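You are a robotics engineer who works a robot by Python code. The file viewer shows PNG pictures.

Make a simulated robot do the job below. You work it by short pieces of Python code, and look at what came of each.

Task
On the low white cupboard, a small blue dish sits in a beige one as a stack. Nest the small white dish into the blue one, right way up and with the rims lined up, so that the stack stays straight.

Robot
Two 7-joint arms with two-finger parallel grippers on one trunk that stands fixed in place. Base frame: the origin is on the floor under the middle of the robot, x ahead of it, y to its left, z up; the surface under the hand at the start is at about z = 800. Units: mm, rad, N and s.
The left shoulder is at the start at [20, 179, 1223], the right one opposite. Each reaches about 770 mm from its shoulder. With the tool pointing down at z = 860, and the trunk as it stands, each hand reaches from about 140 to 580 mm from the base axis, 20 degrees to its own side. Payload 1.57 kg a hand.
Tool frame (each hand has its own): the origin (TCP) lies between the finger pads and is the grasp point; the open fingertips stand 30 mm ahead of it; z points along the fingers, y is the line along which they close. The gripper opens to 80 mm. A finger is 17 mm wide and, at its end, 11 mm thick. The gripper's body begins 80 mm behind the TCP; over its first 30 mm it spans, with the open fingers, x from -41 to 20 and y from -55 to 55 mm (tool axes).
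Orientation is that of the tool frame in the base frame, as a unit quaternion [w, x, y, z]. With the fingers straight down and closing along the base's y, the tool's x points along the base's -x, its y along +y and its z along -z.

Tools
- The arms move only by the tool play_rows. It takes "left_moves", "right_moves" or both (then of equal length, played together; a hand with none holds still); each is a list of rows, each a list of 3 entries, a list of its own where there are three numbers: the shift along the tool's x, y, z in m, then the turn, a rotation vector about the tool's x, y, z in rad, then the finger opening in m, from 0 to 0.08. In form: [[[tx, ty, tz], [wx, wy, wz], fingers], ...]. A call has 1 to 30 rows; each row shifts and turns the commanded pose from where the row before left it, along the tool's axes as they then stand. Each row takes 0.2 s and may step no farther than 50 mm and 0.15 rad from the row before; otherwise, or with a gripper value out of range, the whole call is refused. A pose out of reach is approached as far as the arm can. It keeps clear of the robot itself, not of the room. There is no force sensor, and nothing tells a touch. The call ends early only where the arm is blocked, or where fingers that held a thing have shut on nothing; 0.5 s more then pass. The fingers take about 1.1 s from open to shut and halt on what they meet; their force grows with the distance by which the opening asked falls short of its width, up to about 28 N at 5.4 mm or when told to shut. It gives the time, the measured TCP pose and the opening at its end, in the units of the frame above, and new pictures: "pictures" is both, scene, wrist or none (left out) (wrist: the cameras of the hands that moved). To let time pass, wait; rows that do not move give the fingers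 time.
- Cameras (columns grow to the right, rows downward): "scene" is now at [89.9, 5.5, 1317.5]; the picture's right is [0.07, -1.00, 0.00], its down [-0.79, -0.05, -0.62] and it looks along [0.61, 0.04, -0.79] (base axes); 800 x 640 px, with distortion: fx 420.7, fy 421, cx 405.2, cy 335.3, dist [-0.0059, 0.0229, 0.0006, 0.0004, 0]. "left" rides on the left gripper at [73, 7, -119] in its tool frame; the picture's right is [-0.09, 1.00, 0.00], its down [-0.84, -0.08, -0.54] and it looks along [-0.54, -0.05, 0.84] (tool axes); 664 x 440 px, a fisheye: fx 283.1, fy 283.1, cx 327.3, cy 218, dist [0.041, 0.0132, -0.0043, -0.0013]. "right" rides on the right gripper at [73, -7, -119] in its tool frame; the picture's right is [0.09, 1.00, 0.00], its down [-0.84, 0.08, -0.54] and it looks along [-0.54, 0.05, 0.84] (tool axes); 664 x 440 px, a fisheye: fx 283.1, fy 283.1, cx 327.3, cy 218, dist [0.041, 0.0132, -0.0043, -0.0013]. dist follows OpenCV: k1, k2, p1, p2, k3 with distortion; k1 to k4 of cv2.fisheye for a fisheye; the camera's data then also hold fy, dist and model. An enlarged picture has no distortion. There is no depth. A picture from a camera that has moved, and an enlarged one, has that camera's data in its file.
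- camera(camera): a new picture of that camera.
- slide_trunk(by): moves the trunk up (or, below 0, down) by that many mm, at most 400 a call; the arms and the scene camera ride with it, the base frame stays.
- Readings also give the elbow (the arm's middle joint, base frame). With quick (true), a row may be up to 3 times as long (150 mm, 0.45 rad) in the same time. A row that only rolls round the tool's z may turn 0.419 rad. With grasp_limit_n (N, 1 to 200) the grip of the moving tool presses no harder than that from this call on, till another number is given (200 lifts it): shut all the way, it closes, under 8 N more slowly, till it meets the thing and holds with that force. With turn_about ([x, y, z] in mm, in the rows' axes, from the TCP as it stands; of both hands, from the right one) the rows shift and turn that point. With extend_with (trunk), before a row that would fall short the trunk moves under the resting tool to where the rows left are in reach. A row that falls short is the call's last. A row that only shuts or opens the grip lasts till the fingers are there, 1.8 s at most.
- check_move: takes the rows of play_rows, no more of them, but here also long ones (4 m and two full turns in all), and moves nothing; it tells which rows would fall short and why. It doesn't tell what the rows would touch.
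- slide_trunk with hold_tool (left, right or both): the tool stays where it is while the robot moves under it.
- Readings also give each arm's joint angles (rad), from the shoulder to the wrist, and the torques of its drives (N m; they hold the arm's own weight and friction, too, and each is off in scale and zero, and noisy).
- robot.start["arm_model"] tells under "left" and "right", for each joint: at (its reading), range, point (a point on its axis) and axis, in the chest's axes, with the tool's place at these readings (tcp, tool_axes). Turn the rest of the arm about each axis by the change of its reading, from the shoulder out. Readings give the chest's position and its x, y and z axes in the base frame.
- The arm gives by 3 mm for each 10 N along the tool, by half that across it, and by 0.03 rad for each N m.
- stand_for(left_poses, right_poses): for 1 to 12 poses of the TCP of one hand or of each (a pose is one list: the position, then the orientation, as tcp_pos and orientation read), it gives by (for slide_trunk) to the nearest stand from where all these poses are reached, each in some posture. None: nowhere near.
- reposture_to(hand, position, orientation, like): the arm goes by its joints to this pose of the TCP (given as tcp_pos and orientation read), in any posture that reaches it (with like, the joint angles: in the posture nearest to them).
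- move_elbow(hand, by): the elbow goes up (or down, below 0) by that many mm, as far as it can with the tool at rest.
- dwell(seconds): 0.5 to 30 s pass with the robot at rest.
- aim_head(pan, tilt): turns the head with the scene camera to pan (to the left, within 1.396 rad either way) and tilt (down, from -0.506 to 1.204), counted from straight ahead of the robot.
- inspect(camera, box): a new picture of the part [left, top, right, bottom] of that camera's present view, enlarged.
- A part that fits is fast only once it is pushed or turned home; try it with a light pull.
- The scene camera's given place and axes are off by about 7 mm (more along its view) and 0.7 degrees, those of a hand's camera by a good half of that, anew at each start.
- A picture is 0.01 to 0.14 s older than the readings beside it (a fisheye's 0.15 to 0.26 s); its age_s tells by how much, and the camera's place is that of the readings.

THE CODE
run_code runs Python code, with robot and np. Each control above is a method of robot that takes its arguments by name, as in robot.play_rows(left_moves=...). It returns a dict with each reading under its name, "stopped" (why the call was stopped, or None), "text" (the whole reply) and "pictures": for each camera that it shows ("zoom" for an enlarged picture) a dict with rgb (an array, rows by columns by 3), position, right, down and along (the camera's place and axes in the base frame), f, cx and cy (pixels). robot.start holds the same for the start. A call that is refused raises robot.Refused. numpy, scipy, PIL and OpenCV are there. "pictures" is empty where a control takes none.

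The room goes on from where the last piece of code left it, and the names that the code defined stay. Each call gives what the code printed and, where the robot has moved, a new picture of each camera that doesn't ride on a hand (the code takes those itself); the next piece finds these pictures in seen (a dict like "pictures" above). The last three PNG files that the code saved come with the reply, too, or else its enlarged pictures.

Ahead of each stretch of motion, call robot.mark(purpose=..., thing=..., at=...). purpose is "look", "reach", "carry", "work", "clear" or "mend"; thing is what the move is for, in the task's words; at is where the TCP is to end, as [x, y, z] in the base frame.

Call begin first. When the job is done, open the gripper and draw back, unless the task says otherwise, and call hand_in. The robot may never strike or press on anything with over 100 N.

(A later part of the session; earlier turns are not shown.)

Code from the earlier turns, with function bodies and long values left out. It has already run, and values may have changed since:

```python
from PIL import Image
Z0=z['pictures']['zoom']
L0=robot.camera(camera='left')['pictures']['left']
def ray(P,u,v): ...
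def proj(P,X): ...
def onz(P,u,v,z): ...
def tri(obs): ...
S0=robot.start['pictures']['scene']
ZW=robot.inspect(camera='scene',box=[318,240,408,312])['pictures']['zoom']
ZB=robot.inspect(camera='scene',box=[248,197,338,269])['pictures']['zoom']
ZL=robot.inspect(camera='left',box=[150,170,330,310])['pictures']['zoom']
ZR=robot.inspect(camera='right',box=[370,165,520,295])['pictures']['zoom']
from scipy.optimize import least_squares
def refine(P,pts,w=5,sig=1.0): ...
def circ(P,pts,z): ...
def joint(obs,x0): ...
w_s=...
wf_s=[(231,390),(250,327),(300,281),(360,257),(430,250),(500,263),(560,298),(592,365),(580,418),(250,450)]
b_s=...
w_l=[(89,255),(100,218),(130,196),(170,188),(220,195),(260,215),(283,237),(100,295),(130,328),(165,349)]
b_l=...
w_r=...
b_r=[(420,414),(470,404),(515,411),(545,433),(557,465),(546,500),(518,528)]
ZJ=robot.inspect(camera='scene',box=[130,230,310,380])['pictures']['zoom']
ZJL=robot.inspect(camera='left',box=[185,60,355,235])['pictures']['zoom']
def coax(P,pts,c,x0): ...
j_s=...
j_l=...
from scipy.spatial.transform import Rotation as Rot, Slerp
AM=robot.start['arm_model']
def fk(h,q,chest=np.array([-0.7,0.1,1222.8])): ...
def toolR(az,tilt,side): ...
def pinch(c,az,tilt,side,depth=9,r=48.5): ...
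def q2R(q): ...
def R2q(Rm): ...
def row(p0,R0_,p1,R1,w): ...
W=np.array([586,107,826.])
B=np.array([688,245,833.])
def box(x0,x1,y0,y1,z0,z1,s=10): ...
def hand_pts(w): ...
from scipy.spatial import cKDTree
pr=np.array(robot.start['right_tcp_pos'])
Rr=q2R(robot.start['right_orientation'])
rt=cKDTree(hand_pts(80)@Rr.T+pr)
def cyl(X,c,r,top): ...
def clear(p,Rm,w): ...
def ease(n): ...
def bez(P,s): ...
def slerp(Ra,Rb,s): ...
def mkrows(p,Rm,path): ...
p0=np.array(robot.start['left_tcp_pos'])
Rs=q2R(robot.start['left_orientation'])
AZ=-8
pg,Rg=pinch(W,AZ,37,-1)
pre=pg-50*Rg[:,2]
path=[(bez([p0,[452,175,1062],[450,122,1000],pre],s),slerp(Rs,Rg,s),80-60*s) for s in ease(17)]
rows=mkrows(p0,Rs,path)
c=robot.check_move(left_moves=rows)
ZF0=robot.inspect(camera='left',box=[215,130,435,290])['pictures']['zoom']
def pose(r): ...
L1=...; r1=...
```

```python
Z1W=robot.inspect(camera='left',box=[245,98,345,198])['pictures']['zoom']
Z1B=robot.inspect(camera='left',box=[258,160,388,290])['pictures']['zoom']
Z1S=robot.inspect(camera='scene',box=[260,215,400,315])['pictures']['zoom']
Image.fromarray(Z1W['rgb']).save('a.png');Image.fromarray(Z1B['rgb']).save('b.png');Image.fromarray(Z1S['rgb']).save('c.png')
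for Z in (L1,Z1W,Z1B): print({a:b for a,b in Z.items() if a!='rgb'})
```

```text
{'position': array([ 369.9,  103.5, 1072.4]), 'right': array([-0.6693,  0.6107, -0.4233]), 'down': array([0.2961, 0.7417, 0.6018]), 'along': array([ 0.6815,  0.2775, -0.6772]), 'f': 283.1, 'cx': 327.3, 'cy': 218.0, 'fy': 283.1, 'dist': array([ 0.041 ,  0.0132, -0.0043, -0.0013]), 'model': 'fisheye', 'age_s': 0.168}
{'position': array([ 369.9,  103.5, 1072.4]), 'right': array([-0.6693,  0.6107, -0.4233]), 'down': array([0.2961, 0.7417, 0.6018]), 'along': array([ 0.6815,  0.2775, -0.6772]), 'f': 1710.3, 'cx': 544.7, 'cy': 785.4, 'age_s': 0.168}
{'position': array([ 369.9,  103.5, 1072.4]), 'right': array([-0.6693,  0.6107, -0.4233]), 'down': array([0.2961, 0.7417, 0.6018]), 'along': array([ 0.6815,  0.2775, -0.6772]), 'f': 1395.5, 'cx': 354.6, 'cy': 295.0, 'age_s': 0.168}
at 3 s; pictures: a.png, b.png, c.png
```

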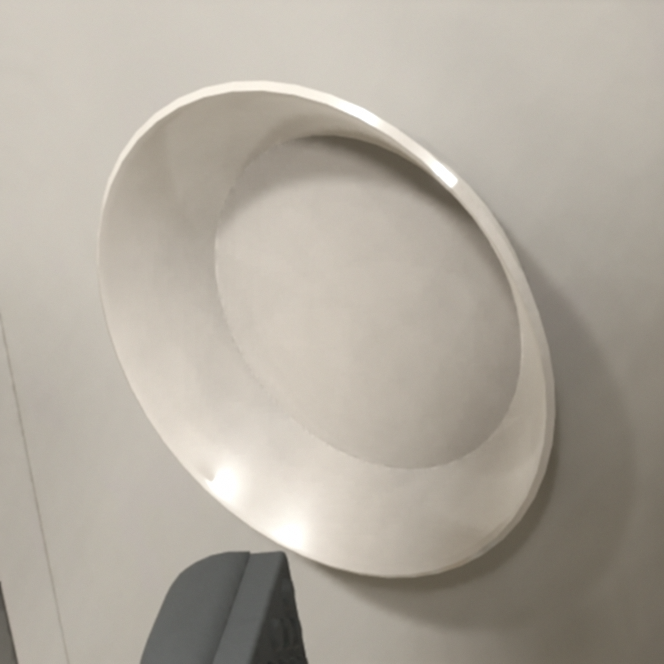

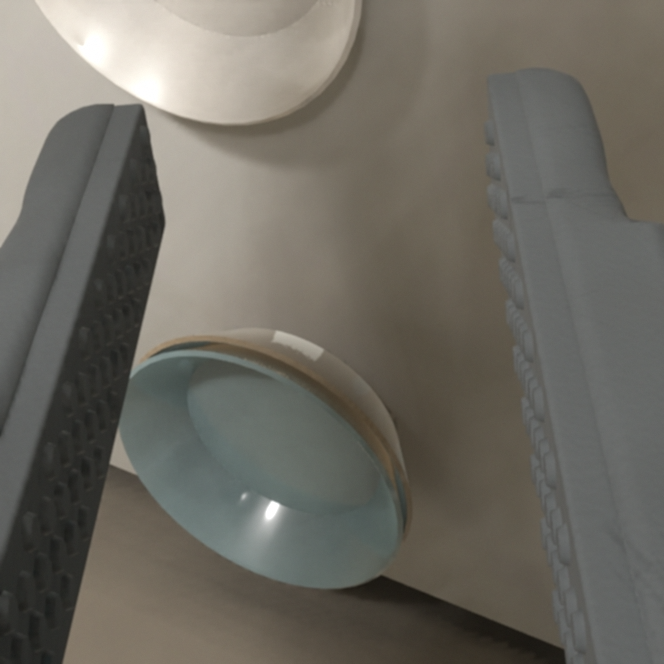

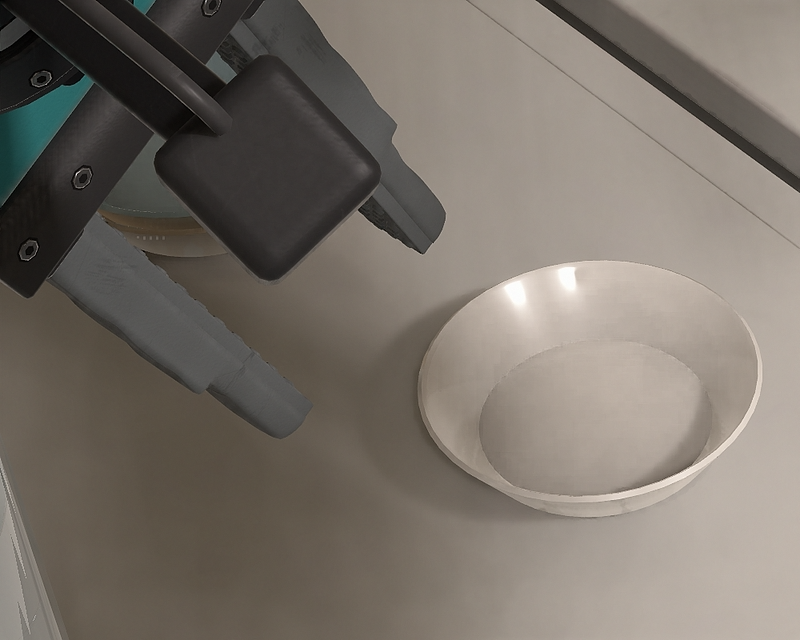

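```python
w_1=[(98,255),(106,187),(135,132),(185,95),(250,81),(320,91),(385,121),(457,177),(510,243),(543,325),(555,405),(545,470),(515,525),(465,563),(400,577),(340,570),(250,525),(190,472),(140,405),(108,330)]
b_1=[(132,377),(160,354),(200,349),(250,359),(300,385),(350,425),(385,470),(402,520),(393,560),(365,582),(325,589),(270,580),(210,548),(160,505),(128,460),(119,425)]
def adj(P,d):
    A=np.stack([P['right'],P['down'],P['along']],1);U,_,Vt=np.linalg.svd(A);A=U@Vt
    Q=dict(P);Q['position']=P['position']+A@d[:3];A2=A@Rot.from_rotvec(d[3:6]).as_matrix()
    Q['right'],Q['down'],Q['along']=A2.T;return Q
def rays(P,pts):
    pts=np.array(pts,float)
    if P.get('model'): return np.array([ray(P,u,v) for u,v in pts])
    d=((pts[:,0]-P['cx'])/P['f'])[:,None]*P['right']+((pts[:,1]-P['cy'])/P['f'])[:,None]*P['down']+P['along']
    return d/np.linalg.norm(d,axis=1)[:,None]
def cres(P,pts,c,r,n=np.array([0,0,1.])):
    d=rays(P,pts);X=P['position']+d*(((c-P['position'])@n)/(d@n))[:,None];return np.linalg.norm(X-c,axis=1)-r
rim=[('s',ZW,refine(ZW,w_s,2),'W'),('l',ZL,refine(ZL,w_l,1.5),'W'),('r',ZR,refine(ZR,w_r,1.5),'W'),('l',Z1W,refine(Z1W,w_1,3),'W'),
     ('s',ZB,refine(ZB,b_s,2),'B'),('l',ZL,refine(ZL,b_l,1.5),'B'),('r',ZR,refine(ZR,b_r,1.5),'B'),('l',Z1B,refine(Z1B,b_1,2),'B')]
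p1_,R1_=pose(r1)
# (cam,P,pixel,tcp,R,width,sx,sy)
tips=[('l',ZF0,(122,257),p0,Rs,80,1,-1),('l',ZF0,(516,224),p0,Rs,80,1,1),('l',ZF0,(139,322),p0,Rs,80,-1,-1),('l',ZF0,(514,297),p0,Rs,80,-1,1),
      ('l',Z1B,(142,104),p1_,R1_,39.1,1,-1),('l',Z1B,(488,76),p1_,R1_,39.1,1,1),('l',Z1B,(165,224),p1_,R1_,39.1,-1,-1),
      ('s',Z1S,(423,254),p1_,R1_,39.1,1,-1),('r',ZR,(123,117),pr,Rr,80,1,1),('r',ZR,(99,205),pr,Rr,80,-1,1)]
pts3=[[('s',Z0,(407,48)),('l',ZL,(491,570)),('r',ZR,(219,636))]]
def BA(verbose=True):
    def unpack(x): return {'s':x[0:6],'l':x[6:12],'r':x[12:18]},{'W':x[18:21],'B':x[21:24]},x[24],x[25:28]
    def f(x,show=False):
        D,C,r,tp=unpack(x);res=[D['s']/[4,4,6,.008,.008,.008],D['l']/[2.5,2.5,3.5,.005,.005,.005],D['r']/[2.5,2.5,3.5,.005,.005,.005],(tp-[7.5,.5,30])/[1.5,.7,.7],[(C['B'][2]-C['W'][2]-6.5)/.5]]
        for k,P,pts,n in rim:
            e=cres(adj(P,D[k]),pts,C[n],r);res.append(e/1.2)
            if show: print(k,n,e.mean().round(2),e.std().round(2))
        for k,P,uv,p,Rm,w,sx,sy in tips:
            Q=adj(P,D[k]);X=p+Rm@np.array([sx*tp[0],sy*(w/2+tp[1]),tp[2]])
            e=(proj(Q,X)[0]-uv)/P['f']*((X-Q['position'])@Q['along']);res.append(e/.7)
            if show: print('tip',k,e.round(2))
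        for ob in pts3:
            X,e=tri([(adj(P,D[k]),*uv) for k,P,uv in ob]);res.append(np.array(e)/1.2)
            if show: print('pt',X.round(1),np.round(e,2))
        return np.concatenate(res)
    s=least_squares(f,np.r_[np.zeros(18),W,B,49.4,7.5,.5,30],x_scale=np.r_[[1,1,1,.002,.002,.002]*3,np.ones(10)])
    if verbose:
        f(s.x,True);sd=np.sqrt(np.diag(np.linalg.inv(s.jac.T@s.jac)))
        print('sd',sd[18:].round(2))
    return unpack(s.x)
np.set_printoptions(suppress=True,precision=4)
D,C,rad,tp=BA();print(D,C,rad,tp)
for P,p,Rm in((L0,p0,Rs),(L1,p1_,R1_)): print(Rm.T@(P['position']-p),Rm.T@P['along'],Rm.T@P['right'])
```

```text
s W 0.0 0.33
l W 0.68 0.86
r W -0.04 0.53
l W -0.07 0.32
s B -0.0 0.46
l B -0.16 0.71
r B -0.01 0.38
l B -0.19 0.47
tip l [0.77 0.08]
tip l [0.23 0.62]
tip l [0.74 0.24]
tip l [ 0.11 -0.26]
tip l [-0.47 -0.22]
tip l [-0.58 -0.04]
tip l [-0.66 -0.5 ]
tip s [ 0.79 -0.19]
tip r [-0.11 -0.01]
tip r [-0.04  0.35]
pt [842.2 195.1 798.5] [0.47 0.18 0.39]
sd [1.1  0.59 1.72 1.12 0.79 1.74 0.2  0.26 0.35 0.64]
{'s': array([ 4.4135,  1.3886,  6.0547, -0.0063, -0.0018,  0.0075]), 'l': array([ 2.5877, -0.8443, -2.8218,  0.0006, -0.    , -0.0069]), 'r': array([-1.2301,  4.8841,  4.114 , -0.0008, -0.0033, -0.0012])} {'W': array([592.2735, 105.841 , 821.124 ]), 'B': array([696.1359, 245.6337, 827.6947])} 49.89317468648073 [ 7.9745  0.653  29.6535]
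[  73.9    7.7 -119.1] [-0.5385 -0.0484  0.8412] [-0.091   0.9959 -0.0009]
[  73.4318    8.2678 -118.0191] [-0.5416 -0.046   0.8394] [-0.0891  0.9961 -0.0029]
at 3 s; pictures: none, as the robot has not moved
```

```python
W=C['W'].copy();B=C['B'].copy()
cp,cR,cw=path[10]
pg,Rg=pinch(W,AZ,37,-1,r=49.1)
pre=pg-30*Rg[:,2]
path2=[(bez([cp,cp+[12,-18,-42],pre-40*Rg[:,2],pre],s),slerp(cR,Rg,min(1,s*1.08)),cw+(17-cw)*s) for s in ease(8)]
rows=mkrows(cp,cR,path2)
for (p,Rm,w),r in zip(path2,rows): print(p.round(),round(w),clear(p,Rm,w),round(np.linalg.norm(r[0])*1000),round(np.linalg.norm(r[1]),3))
p2,R2=pinch(B+[0,0,10],28,34,-1,r=49.1)
c=robot.check_move(left_moves=rows+mkrows(pre,Rg,[(pg,Rg,20),(pg+[0,0,45],Rg,20),(p2+[0,0,35],R2,20),(p2,R2,20)]));print(c['text'],clear(p2,R2,20))
if 'every row' in c['text']:
    r2=robot.play_rows(left_moves=rows);print(r2['text']);cp,cR,cw=path2[-1];print(cp,R2q(cR))
    L2=robot.camera(camera='left')['pictures']['left'];Image.fromarray(L2['rgb']).save('a.png')
    Z2R=robot.inspect(camera='right',box=[380,130,500,250])['pictures']['zoom'];Image.fromarray(Z2R['rgb']).save('b.png')
```

```text
[468. 135. 967.] 37 (65, 84, 78) 12 0.045
[472. 130. 952.] 35 (59, 69, 67) 16 0.064
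[478. 126. 934.] 32 (49, 54, 56) 19 0.076
[485. 123. 916.] 28 (46, 45, 45) 20 0.082
[492. 120. 898.] 25 (50, 44, 42) 19 0.082
[500. 119. 882.] 22 (54, 46, 40) 18 0.076
[507. 118. 870.] 19 (53, 50, 38) 14 0.064
[513. 117. 862.] 17 (53, 52, 38) 10 0.005
every row is in reach (45, 118, 113)
time: 4.8
left_tcp_pos: [514.1, 117.2, 863.3]
left_orientation: [0.208, -0.623, 0.715, -0.241]
left_width: 17.1
left_joint angles: [0.668, 0.581, -0.969, 1.667, 0.419, -1.14, 2.347]
left_joint torques: [11.58, 1.2, 4.55, 3.45, -0.46, 0.59, 0.09]
left_elbow: [187.9, 321.0, 1031.5]
right_tcp_pos: [460.1, -45.0, 1048.0]
right_orientation: [0.0, 0.001, 1.0, 0.0]
right_width: 79.9
right_joint angles: [1.566, 0.379, -1.449, 1.422, -1.593, 1.689, -2.098]
right_joint torques: [13.55, -0.04, 4.6, -0.14, -0.04, -0.01, 0.05]
right_elbow: [300.4, -262.9, 1225.7]
left joints allow a turn about the tool's z of: [6.283, -1.571]
trunk travel left (down, up): [-277.0, 293.0]
chest position: [-0.6, 0.1, 1222.6]
chest axes: [[1.0, 0.0, -0.0001], [0.0, 1.0, 0.0], [0.0001, 0.0, 1.0]]
head pan, tilt: [0.068, 0.908]
[513.2575 116.9459 861.8544] [np.float64(0.20817058477529127), np.float64(-0.6221562964033078), np.float64(0.7157089477359954), np.float64(-0.23947286403821794)]
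at 5 s; pictures: scene, a.png, b.png
```

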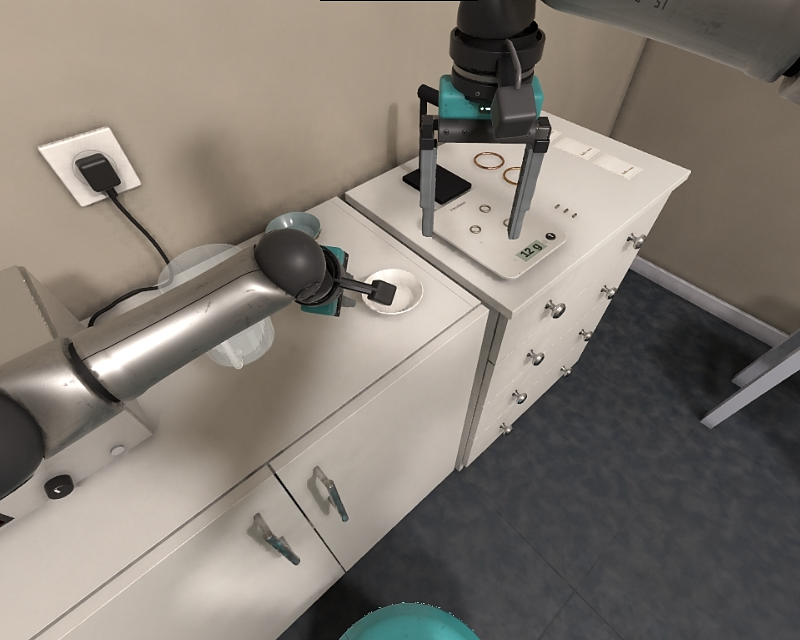

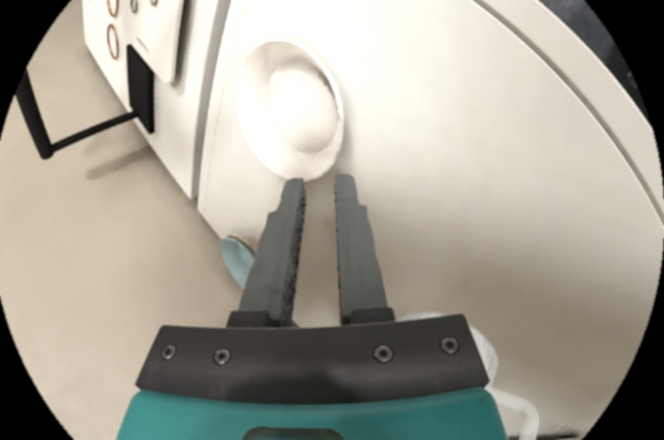

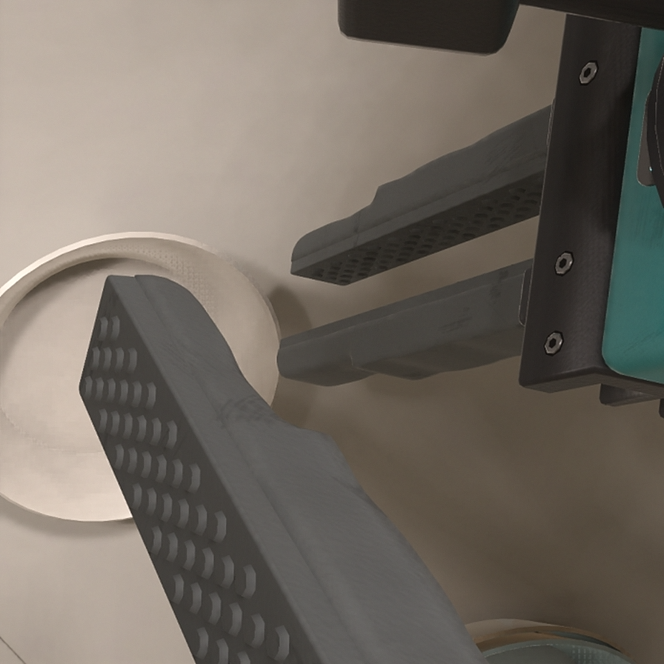

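```python
Z2S=robot.inspect(camera='scene',box=[335,250,445,335])['pictures']['zoom']
Z2W=robot.inspect(camera='left',box=[205,30,385,210])['pictures']['zoom']
Z2R2=robot.inspect(camera='right',box=[355,150,465,260])['pictures']['zoom']
S2=robot.camera(camera='scene')['pictures']['scene']
print(np.abs(S2['rgb'][260:325,355:430].astype(float)-seen['scene']['rgb'][260:325,355:430]).mean())
Image.fromarray(Z2S['rgb']).save('a.png');Image.fromarray(Z2W['rgb']).save('b.png');Image.fromarray(Z2R2['rgb']).save('c.png')
```

```text
0.8004786324786325
at 5 s; pictures: a.png, b.png, c.png
```

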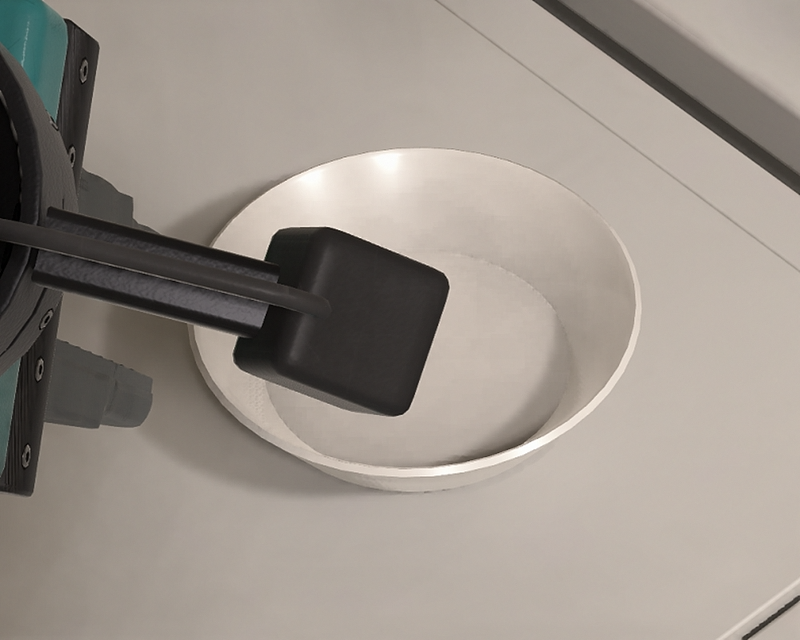

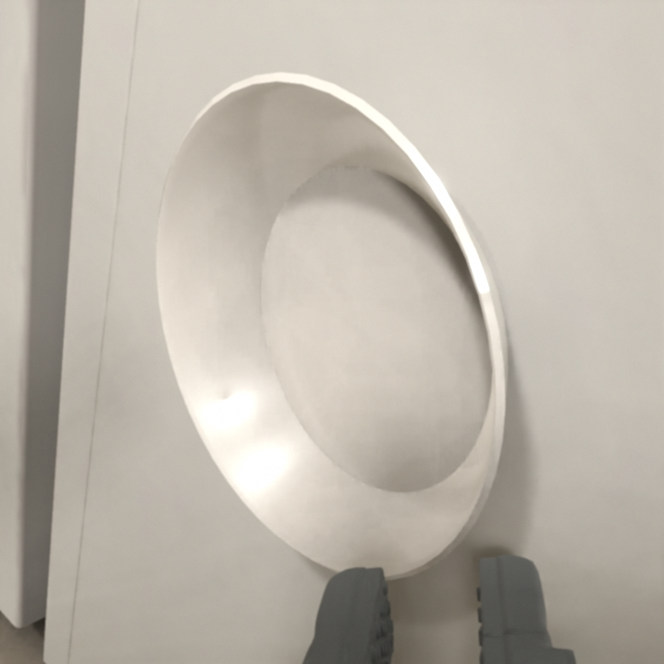

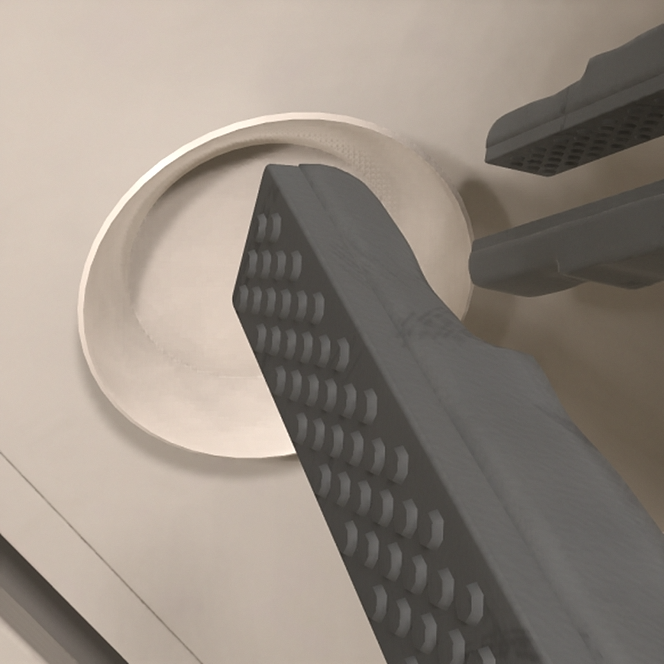

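```python
w2_s=[(212,243),(260,195),(330,162),(420,148),(500,158),(570,189),(620,238),(641,300),(632,355),(595,410),(540,447),(470,471),(400,477),(320,465),(250,431),(205,380),(189,335)]
w2_l=[(156,260),(163,190),(187,132),(225,90),(275,72),(335,85),(395,127),(445,190),(485,275),(503,355),(504,430),(490,490),(460,545),(425,571),(325,568),(280,538),(235,490),(195,420),(167,340)]
w2_r=[(78,315),(90,257),(125,195),(180,147),(240,121),(300,112),(360,119),(410,145),(455,195),(470,310),(290,455),(240,458),(180,447),(125,415),(90,368)]
p2_,R2_=pose(r2)
rim+=[('s',Z2S,refine(Z2S,w2_s,2),'V'),('l',Z2W,refine(Z2W,w2_l,2.5),'V'),('r',Z2R2,refine(Z2R2,w2_r,2),'V')]
tips+=[('l',Z2W,(382,568),p2_,R2_,17,1,-1),('l',Z2W,(480,559),p2_,R2_,17,1,1),('r',Z2R2,(486,162),p2_,R2_,17,1,1),('r',Z2R2,(546,178),p2_,R2_,17,-1,1)]
def BA(verbose=True):
    def unpack(x): return {'s':x[0:6],'l':x[6:12],'r':x[12:18]},{'W':x[18:21],'B':x[21:24],'V':np.r_[x[28:30],x[20]]},x[24],x[25:28]
    def f(x,show=False):
        D,C,r,tp=unpack(x);res=[D['s']/[4,4,6,.008,.008,.008],D['l']/[2.5,2.5,3.5,.005,.005,.005],D['r']/[2.5,2.5,3.5,.005,.005,.005],(tp-[7.5,.5,30])/[1.5,.7,.7],[(C['B'][2]-C['W'][2]-6.5)/.5]]
        for k,P,pts,n in rim:
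            e=cres(adj(P,D[k]),pts,C[n],r);res.append(e/1.2)
            if show: print(k,n,e.mean().round(2),e.std().round(2))
        for k,P,uv,p,Rm,w,sx,sy in tips:
            Q=adj(P,D[k]);X=p+Rm@np.array([sx*tp[0],sy*(w/2+tp[1]),tp[2]])
            e=(proj(Q,X)[0]-uv)/P['f']*((X-Q['position'])@Q['along']);res.append(e/.7)
            if show: print('tip',k,e.round(2))
        for ob in pts3:
            X,e=tri([(adj(P,D[k]),*uv) for k,P,uv in ob]);res.append(np.array(e)/1.2)
            if show: print('pt',X.round(1),np.round(e,2))
        return np.concatenate(res)
    s=least_squares(f,np.r_[np.zeros(18),W,B,49.4,7.5,.5,30,565,55],x_scale=np.r_[[1,1,1,.002,.002,.002]*3,np.ones(12)])
    if verbose:
        f(s.x,True);sd=np.sqrt(np.diag(np.linalg.inv(s.jac.T@s.jac)))
        print('sd',sd[18:].round(2))
    return unpack(s.x)
D,C,rad,tp=BA();print(D,C,rad,tp)
V=C['V'].copy()
print('floor s',coax(adj(ZW,D['s']),wf_s,C['W'][:2],[805,35]))
print('floor l1',coax(adj(Z1W,D['l']),[(215,255),(228,195),(265,150),(222,320),(255,375),(320,437),(400,468),(460,459),(505,415),(521,350)],C['W'][:2],[805,35]))
print('floor l2',coax(adj(Z2W,D['l']),[(261,290),(272,230),(305,183),(350,167),(268,355),(295,415),(345,470),(405,492),(455,472),(485,420)],V[:2],[805,35]))
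for az in (-10,-15,-20,-25,-30,-35,-40):
    p,Rm=pinch(V,az,37,-1,r=49.1);print(az,p.round(),clear(p,Rm,17),clear(p-22*Rm[:,2],Rm,17),clear(p+[0,0,30],Rm,17))
```

```text
s W -1.26 2.91
l W 1.56 0.89
r W 1.12 2.08
l W 0.39 1.14
s B -0.8 0.63
l B 0.7 1.08
r B 0.72 0.55
l B 0.63 0.75
s V -0.7 3.99
l V -0.45 2.04
r V -0.39 2.08
tip l [0.79 0.67]
tip l [0.5  1.02]
tip l [0.74 0.35]
tip l [ 0.45 -0.3 ]
tip l [-0.46  0.34]
tip l [-0.41  0.43]
tip l [-0.64 -0.4 ]
tip s [3.03 0.29]
tip r [-0.13  0.7 ]
tip r [0.12 0.49]
tip l [ 0.68 -0.43]
tip l [ 0.16 -0.2 ]
tip r [-0.75  0.91]
tip r [-0.63  0.37]
pt [835.7 194.8 805.9] [2.11 1.42 1.56]
sd [0.76 0.54 0.98 0.82 0.61 1.   0.16 0.22 0.28 0.59 0.82 0.56]
{'s': array([-2.5306,  1.0686, 39.8488,  0.0077, -0.0044,  0.0072]), 'l': array([ 3.531 , -1.7987, -3.0868, -0.0062, -0.0064, -0.0055]), 'r': array([-2.6605,  5.2978,  2.2217,  0.0012,  0.0026,  0.003 ])} {'W': array([589.4922, 107.2736, 828.1204]), 'B': array([691.8173, 243.8574, 834.4978]), 'V': array([562.9598,  67.7191, 828.1204])} 48.57650086904327 [ 7.7146  0.6755 28.6928]
floor s (array([815.2571,  32.5168]), np.float64(1.9816559508670322))
floor l1 (array([810.2285,  33.6675]), np.float64(1.0474592158287837))
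floor l2 (array([811.2221,  33.4206]), np.float64(2.2026582438688913))
-10 [502.  78. 845.] (90, 86, 52) (90, 84, 52) (91, 86, 34)
-15 [503.  84. 845.] (78, 72, 58) (78, 68, 58) (80, 72, 39)
-20 [505.  89. 845.] (65, 59, 64) (65, 53, 64) (67, 59, 46)
-25 [507.  94. 845.] (52, 50, 70) (52, 41, 70) (52, 50, 52)
-30 [509.  99. 845.] (37, 44, 78) (35, 32, 78) (37, 44, 60)
-35 [512. 103. 845.] (22, 43, 86) (19, 30, 86) (22, 43, 68)
-40 [516. 107. 845.] (10, 35, 95) (4, 33, 95) (10, 46, 77)
at 5 s; pictures: none, as the robot has not moved
```

```python
D0={'s': np.array([ 4.4135,  1.3886,  6.0547, -0.0063, -0.0018,  0.0075]), 'l': np.array([ 2.5877, -0.8443, -2.8218,  0.0006, -0.    , -0.0069]), 'r': np.array([-1.2301,  4.8841,  4.114 , -0.0008, -0.0033, -0.0012])}
def fit5(obs,c0,r=49.9):
    def nn(x): n=np.array([x[3],x[4],1]);return n/np.linalg.norm(n)
    s=least_squares(lambda x:np.concatenate([cres(P,pts,x[:3],r,nn(x)) for P,pts in obs]),[*c0,0,0]);return s.x[:3],nn(s.x),s.fun.std()
for k,P,pts,n in rim:
    print(k,n,circ(adj(P,D0[k]),pts,821.1 if n!='B' else 827.7),fit5([(adj(P,D0[k]),pts)],C[n]))
for Z in (Z2S,S2,ZW,Z2W,Z2R2,ZR): print({a:b for a,b in Z.items() if a!='rgb'})
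a=robot.inspect(camera='scene',box=[335,250,445,335]);print(a['text'])
A1=a['pictures']['zoom']
A2=robot.inspect(camera='left',box=[205,30,385,210])['pictures']['zoom']
A3=robot.inspect(camera='right',box=[355,150,465,260])['pictures']['zoom']
Image.fromarray(A1['rgb']).save('a.png');Image.fromarray(A2['rgb']).save('b.png');Image.fromarray(A3['rgb']).save('c.png')
```

```text
s W (array([592.4509, 105.5442,  49.8961]), np.float64(0.2218674598595391)) (array([591.4302, 105.3226, 822.1186]), array([ 0.0047, -0.0016,  1.    ]), np.float64(0.20175253854148562))
l W (array([592.5119, 106.7652,  50.8702]), np.float64(0.6206506264167055)) (array([600.3679,  94.8266, 804.956 ]), array([-0.0285,  0.0793,  0.9964]), np.float64(0.27774873984640674))
r W (array([591.94  , 105.6129,  49.7896]), np.float64(0.48475555136722204)) (array([590.6876, 104.6755, 823.144 ]), array([0.0193, 0.0314, 0.9993]), np.float64(0.33861406534285765))
l W (array([592.6314, 105.9283,  49.8473]), np.float64(0.20798438437969233)) (array([593.0573, 105.9685, 820.6021]), array([-0.0021,  0.0042,  1.    ]), np.float64(0.19447946573318795))
s B (array([695.9593, 245.7482,  49.8876]), np.float64(0.4456923436412852)) (array([699.0171, 246.9603, 825.2328]), array([-0.0046, -0.009 ,  0.9999]), np.float64(0.37815369541588784))
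l B (array([696.4368, 245.1631,  49.744 ]), np.float64(0.6089476531068692)) (array([700.0625, 243.9312, 823.7393]), array([-0.0218, -0.0179,  0.9996]), np.float64(0.36697544845202057))
r B (array([697.0261, 245.1085,  50.5727]), np.float64(0.20504273894092392)) (array([713.2602, 265.9841, 806.2712]), array([-0.0202, -0.0452,  0.9988]), np.float64(0.10398308774918195))
l B (array([695.9143, 245.8002,  49.7011]), np.float64(0.43073150610142363)) (array([698.9694, 247.186 , 825.3662]), array([-0.0093,  0.0023,  1.    ]), np.float64(0.3544376006569459))
s V (array([559.3985,  55.1401,  49.8295]), np.float64(0.17635872003124844)) (array([559.1378,  55.1274, 821.3875]), array([0.0035, 0.0046, 1.    ]), np.float64(0.1451705882647409))
l V (array([571.2307,  71.1334,  50.812 ]), np.float64(0.28089261610384586)) (array([569.1802,  70.955 , 822.7854]), array([-0.0093,  0.0037,  0.9999]), np.float64(0.19845131256382215))
r V (array([568.7743,  71.187 ,  49.5163]), np.float64(0.5117571900405975)) (array([570.838 ,  72.6104, 817.0654]), array([-0.0099, -0.0133,  0.9999]), np.float64(0.489987198827675))
{'position': array([  89.8,    5.5, 1317.3]), 'right': array([ 0.0682, -0.9977,  0.0001]), 'down': array([-0.7863, -0.0538, -0.6155]), 'along': array([ 0.6141,  0.0419, -0.7881]), 'f': 3058.2, 'cx': 510.8, 'cy': 631.1, 'age_s': 0.038}
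{'position': array([  89.8,    5.5, 1317.3]), 'right': array([ 0.0682, -0.9977,  0.0001]), 'down': array([-0.7863, -0.0538, -0.6155]), 'along': array([ 0.6141,  0.0419, -0.7881]), 'f': 420.7, 'cx': 405.2, 'cy': 335.3, 'fy': 421.0, 'dist': array([-0.0059,  0.0229,  0.0006,  0.0004,  0.    ]), 'model': 'radial', 'age_s': 0.038}
{'position': array([  89.9,    5.5, 1317.5]), 'right': array([ 0.0684, -0.9977,  0.    ]), 'down': array([-0.7863, -0.0539, -0.6154]), 'along': array([ 0.614 ,  0.0421, -0.7882]), 'f': 3734.3, 'cx': 774.7, 'cy': 846.1, 'age_s': 0.037}
{'position': array([427.1,  56.5, 952.8]), 'right': array([-0.773 ,  0.2011, -0.6016]), 'down': array([-0.1461,  0.8665,  0.4773]), 'along': array([ 0.6173,  0.4568, -0.6404]), 'f': 844.9, 'cx': 455.3, 'cy': 687.6, 'age_s': 0.181}
{'position': array([ 385.9,  -51.5, 1164.6]), 'right': array([-0.0919,  0.9958,  0.0002]), 'down': array([0.8369, 0.0771, 0.5419]), 'along': array([ 0.5396,  0.05  , -0.8405]), 'f': 1530.6, 'cx': -150.6, 'cy': 410.1, 'age_s': 0.186}
{'position': array([ 386. ,  -51.6, 1164.5]), 'right': array([-0.0919,  0.9958,  0.0003]), 'down': array([0.837 , 0.0771, 0.5417]), 'along': array([ 0.5394,  0.0501, -0.8406]), 'f': 1012.4, 'cx': -153.9, 'cy': 279.6, 'age_s': 0.185}
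7.27 times; it has an f, cx and cy of its own
at 5 s; pictures: a.png, b.png, c.png
```

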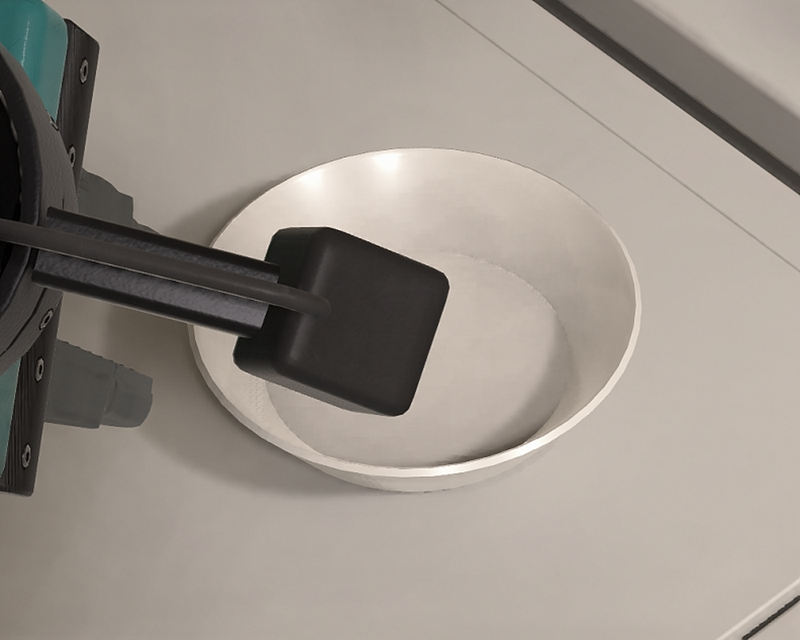

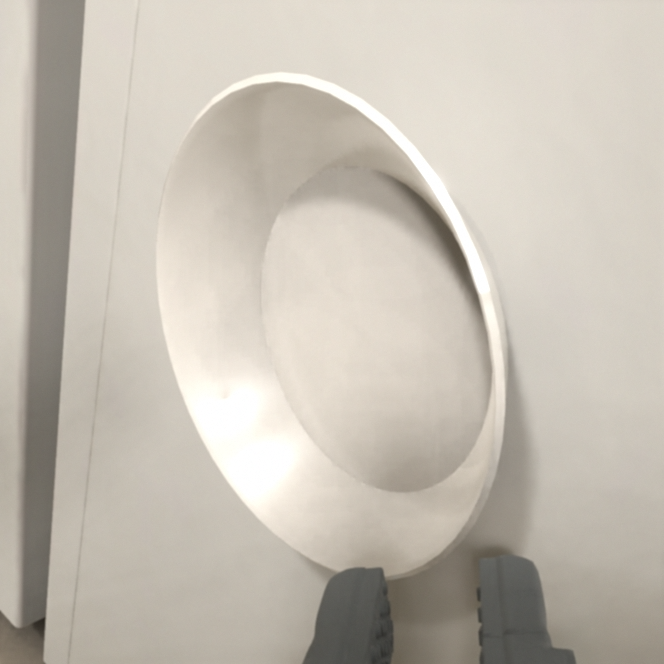

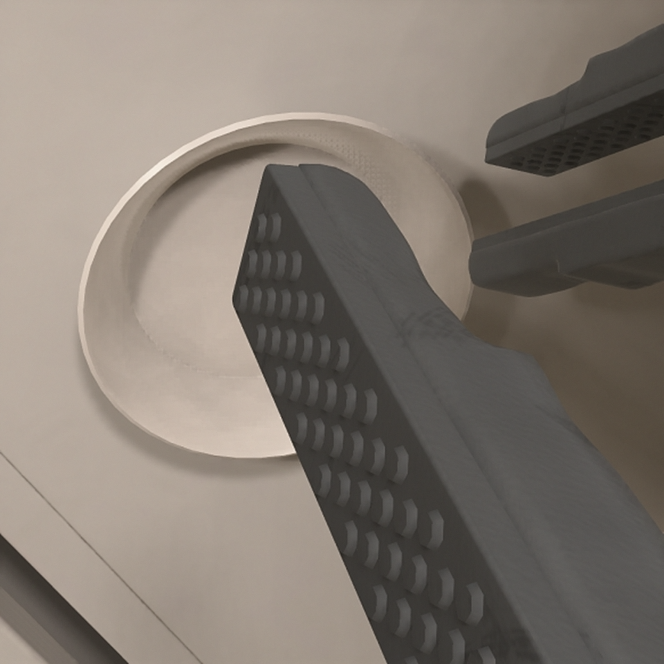

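```python
r3=robot.dwell(seconds=1.0);print(r3['text'][:330])
Z3S=robot.inspect(camera='scene',box=[335,250,465,350])['pictures']['zoom']
Z3W=robot.inspect(camera='left',box=[205,5,395,205])['pictures']['zoom']
Z3R=robot.inspect(camera='right',box=[335,135,465,255])['pictures']['zoom']
Image.fromarray(Z3S['rgb']).save('a.png');Image.fromarray(Z3W['rgb']).save('b.png');Image.fromarray(Z3R['rgb']).save('c.png')
```

```text
time: 5.9
left_tcp_pos: [513.7, 117.3, 863.5]
left_orientation: [0.209, -0.621, 0.716, -0.241]
left_width: 17.1
left_joint angles: [0.668, 0.583, -0.969, 1.669, 0.421, -1.14, 2.347]
left_joint torques: [12.04, 1.54, 4.71, 3.31, -0.38, 0.47, 0.1]
left_elbow: [187.9, 321.0, 1031.5]
right_tcp_pos: [460.0, -45.0, 1048.0]
right_orien
at 6 s; pictures: scene, a.png, b.png, c.png
```

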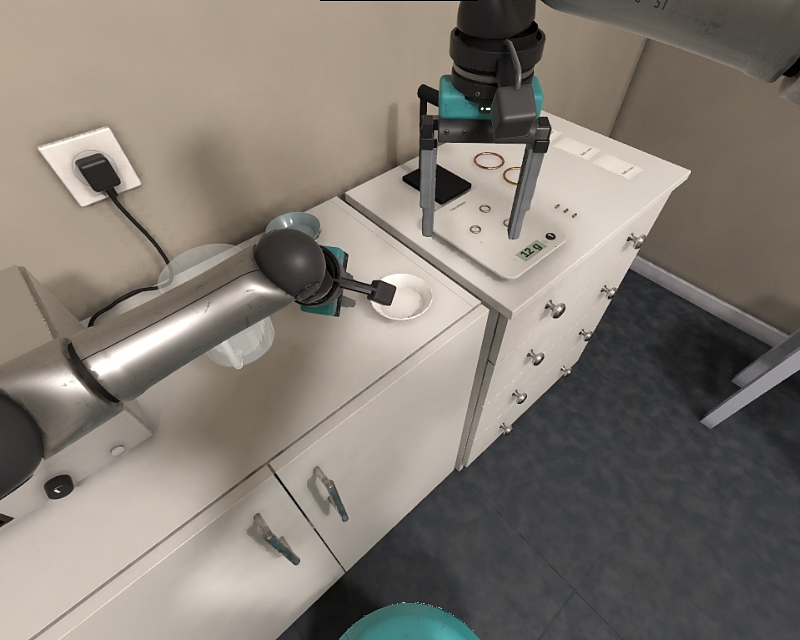

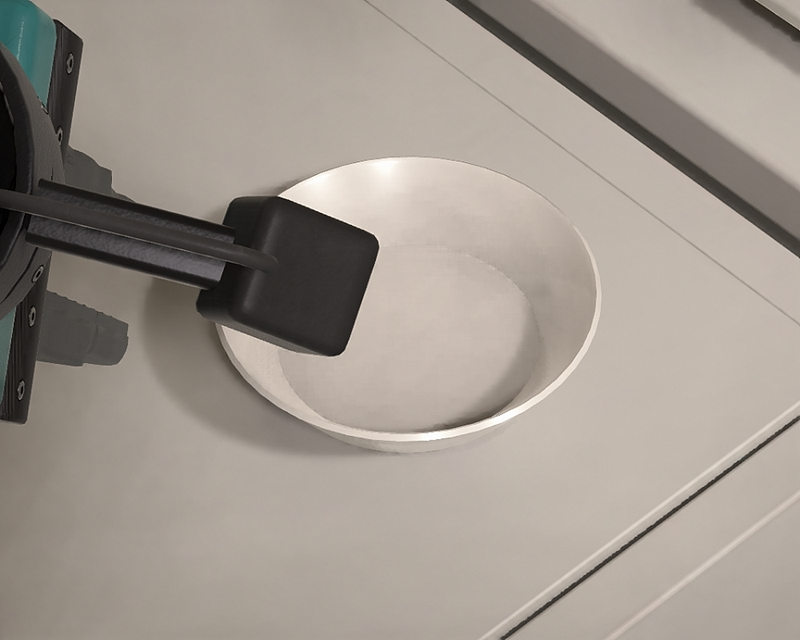

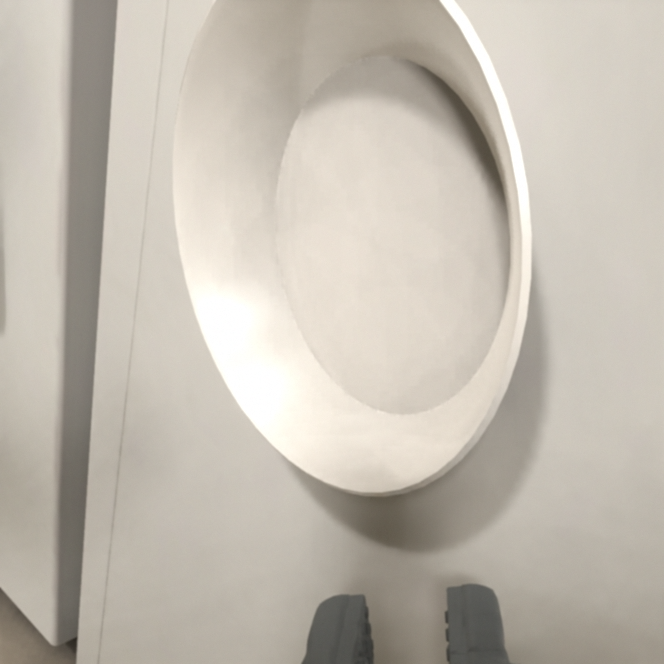

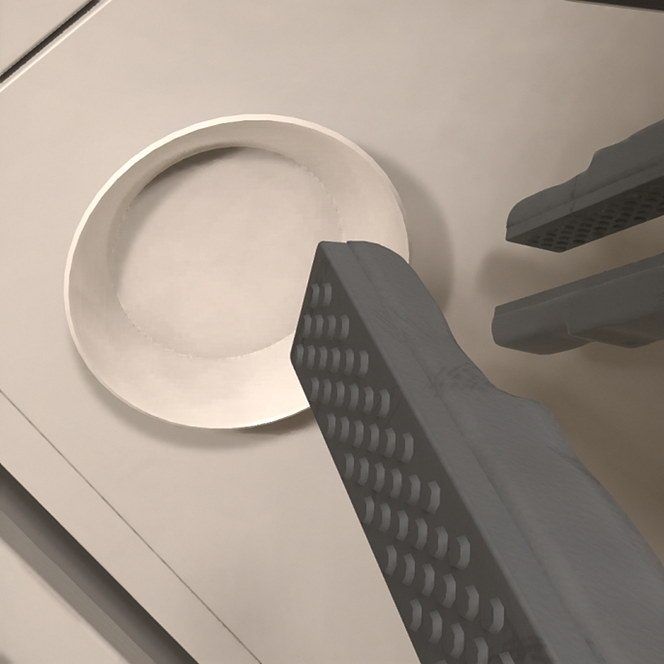

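```python
w3_s=[(283,193),(340,166),(410,156),(480,166),(540,194),(585,242),(602,297),(592,345),(560,387),(510,421),(450,439),(390,441),(320,428),(265,398),(230,360),(218,330)]
w3_l=[(212,6),(187,65),(174,140),(175,225),(190,300),(220,375),(260,432),(310,476),(365,494),(415,487),(460,457),(495,410),(520,345),(532,260),(526,170),(505,90),(480,38),(460,5)]
w3_r=[(64,295),(76,235),(110,180),(160,139),(215,118),(265,114),(320,125),(370,156),(400,200),(410,250),(300,412),(255,425),(205,427),(150,413),(100,380),(74,340)]
rim=[a for a in rim if a[3]!='V']+[('s',Z3S,refine(Z3S,w3_s,2),'V'),('l',Z3W,refine(Z3W,w3_l,3),'V'),('r',Z3R,refine(Z3R,w3_r,2),'V')]
for k,P,pts,n in rim[-3:]: print(k,n,circ(adj(P,D0[k]),pts,821.1),fit5([(adj(P,D0[k]),pts)],C[n]))
p3_,R3_=pose(r3)
tips+=[('l',Z3W,(364,595),p3_,R3_,17,1,-1),('l',Z3W,(447,588),p3_,R3_,17,1,1)]
D,C,rad,tp=BA();print(D,C,rad,tp)
V=C['V'].copy()
print('floor s',coax(adj(ZW,D['s']),wf_s,C['W'][:2],[805,35]))
print('floor l1',coax(adj(Z1W,D['l']),[(215,255),(228,195),(265,150),(222,320),(255,375),(320,437),(400,468),(460,459),(505,415),(521,350)],C['W'][:2],[805,35]))
print('floor l3',coax(adj(Z3W,D['l']),[(275,215),(283,150),(308,97),(345,66),(385,57),(283,285),(310,350),(350,396),(400,414),(450,398),(490,350),(508,295)],V[:2],[805,35]))
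print('floor r3',coax(adj(Z3R,D['r']),[(116,280),(127,220),(160,176),(135,325),(175,350),(225,357),(275,343),(340,220),(315,177),(280,153)],V[:2],[805,35]))
for az in (-15,-20,-25,-30,-35,-40,-45):
    p,Rm=pinch(V,az,37,-1,r=49.1);print(az,p.round(),clear(p,Rm,17),clear(p-22*Rm[:,2],Rm,17),clear(p+[0,0,30],Rm,17))
```

```text
s V (array([549.0469,  39.85  ,  49.9028]), np.float64(0.19332100135332128)) (array([548.0799,  39.7856, 822.1674]), array([ 0.0041, -0.0013,  1.    ]), np.float64(0.18246666245296642))
l V (array([550.5042,  40.4435,  50.6221]), np.float64(0.3178438271963702)) (array([549.6506,  40.7265, 821.7232]), array([-0.0161,  0.004 ,  0.9999]), np.float64(0.2116453086505358))
r V (array([547.8491,  39.6549,  49.5914]), np.float64(0.388194516516172)) (array([561.5737,  47.5152, 785.6881]), array([-0.3135, -0.1699,  0.9343]), np.float64(2.269079439334169))
s W -0.0 0.3
l W 0.78 0.91
r W -0.16 0.5
l W -0.11 0.23
s B 0.04 0.5
l B -0.06 0.71
r B 0.13 0.43
l B -0.06 0.51
s V -0.02 0.2
l V 0.11 0.4
r V -0.3 0.49
tip l [0.68 0.59]
tip l [0.13 0.94]
tip l [0.61 0.31]
tip l [ 0.08 -0.36]
tip l [-0.72  0.26]
tip l [-0.58  0.33]
tip l [-0.93 -0.45]
tip s [ 0.87 -0.1 ]
tip r [-0.34  0.06]
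tip r [-0.18  0.04]
tip l [ 0.33 -0.51]
tip l [ 0.11 -0.31]
tip r [-0.03  0.36]
tip r [ 0.3 -0.1]
tip l [ 0.27 -0.58]
tip l [ 0.25 -0.49]
pt [839.1 194.1 802.2] [0.63 0.23 0.46]
sd [0.75 0.53 0.98 0.82 0.61 1.   0.17 0.22 0.25 0.59 0.82 0.58]
{'s': array([ 4.1824,  2.0371,  6.6156, -0.0044, -0.0022,  0.0098]), 'l': array([ 3.3161, -1.2764, -3.8704, -0.0019, -0.0036, -0.0051]), 'r': array([-1.1511,  5.0729,  3.5333, -0.0015, -0.0019, -0.0009])} {'W': array([590.7116, 105.6152, 823.7138]), 'B': array([694.6531, 244.7193, 830.3776]), 'V': array([547.331 ,  40.1104, 823.7138])} 49.711825049195944 [ 7.7898  0.9066 29.4727]
floor s (array([806.4259,  34.3951]), np.float64(0.23334451177063784))
floor l1 (array([806.3102,  34.2965]), np.float64(0.42667588682038005))
floor l3 (array([805.8656,  34.5369]), np.float64(0.46184907884763093))
floor r3 (array([806.4358,  33.8217]), np.float64(0.4355150646864692))
-15 [488.  56. 840.] (108, 99, 59) (108, 97, 49) (109, 99, 39)
-20 [489.  61. 840.] (95, 85, 64) (95, 81, 56) (98, 85, 46)
-25 [491.  66. 840.] (82, 73, 70) (82, 66, 64) (83, 73, 54)
-30 [494.  71. 840.] (68, 63, 75) (67, 54, 71) (68, 63, 61)
-35 [497.  76. 840.] (53, 56, 81) (51, 45, 79) (53, 56, 67)
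-40 [500.  80. 840.] (40, 51, 87) (35, 41, 86) (40, 54, 73)
-45 [504.  84. 840.] (29, 44, 93) (21, 43, 92) (29, 56, 79)
at 6 s; pictures: none, as the robot has not moved
```

```python
W=C['W'].copy();B=C['B'].copy()
AZ=-22
pg,Rg=pinch(V,AZ,37,-1,r=49.0)
pre=pg-19*Rg[:,2]
path3=[(bez([cp,cp+[-16,-18,2],pre-16*Rg[:,2]+[2,0,0],pre],s),slerp(cR,Rg,s),cw) for s in ease(6)]
rows=mkrows(cp,cR,path3)
def dish_pts(c,n=np.array([0,0,1.])):
    th=np.linspace(0,2*np.pi,180,endpoint=False);out=[]
    for s in np.linspace(0,1,12):
        r=49.7-14.5*s;out.append(np.stack([r*np.cos(th),r*np.sin(th),0*th-19.5*s],1))
    X=np.vstack(out);ax=np.cross([0,0,1.],n);X=Rot.from_rotvec(ax).apply(X);return X+c
dt=cKDTree(dish_pts(V))
def fing(w): return np.vstack([box(-8.5,8.5,w/2,w/2+11,0,30,2),box(-8.5,8.5,-w/2-11,-w/2,0,30,2)])
for (p,Rm,w),r in zip(path3,rows): print(p.round(),round(w),clear(p,Rm,w),dt.query(fing(w)@Rm.T+p)[0].min().round(1),round(np.linalg.norm(r[0])*1000),round(np.linalg.norm(r[1]),3))
p2,R2=pinch(B+[0,0,10],28,34,-1,r=49.1)
c=robot.check_move(left_moves=rows+mkrows(pre,Rg,[(pg,Rg,20),(pg+[0,0,35],Rg,20),(p2+[0,0,35],R2,20),(p2,R2,20)]));print(c['text'],clear(p2,R2,20))
if 'every row' in c['text']:
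    robot.mark(purpose='reach',thing='small white dish',at=[float(v) for v in pg])
    r4=robot.play_rows(left_moves=rows);print(r4['text'][:300]);cp,cR,cw=path3[-1];print(cp,np.array(R2q(cR)))
    Z4W=robot.inspect(camera='left',box=[185,75,375,265])['pictures']['zoom'];Image.fromarray(Z4W['rgb']).save('a.png')
    Z4R=robot.inspect(camera='right',box=[335,125,465,245])['pictures']['zoom'];Image.fromarray(Z4R['rgb']).save('b.png')
```

```text
[507. 110. 863.] 17 (59, 55, 42) 20.0 9 0.029
[498.  99. 864.] 17 (68, 61, 50) 17.3 14 0.043
[488.  87. 864.] 17 (79, 68, 58) 16.9 16 0.05
[481.  76. 863.] 17 (87, 74, 62) 17.1 13 0.05
[478.  70. 860.] 17 (90, 76, 59) 15.5 8 0.043
[480.  67. 856.] 17 (90, 75, 60) 12.4 5 0.029
every row is in reach (45, 117, 111)
time: 7.5
left_tcp_pos: [478.4, 67.4, 855.6]
left_orientation: [0.177, -0.53, 0.786, -0.264]
left_width: 17.1
left_joint angles: [0.661, 0.588, -1.049, 1.756, 0.476, -1.084, 2.22]
left_joint torques: [11.99, 1.27, 4.45, 3.53, -0.24, 0.7, 0.08]
left_elbow: [187.9, 320.5, 1028.4]
right_tcp_pos: [459.9
[479.5793  67.4839 855.6592] [ 0.1774 -0.5303  0.7862 -0.2631]
at 7 s; pictures: scene, a.png, b.png
```

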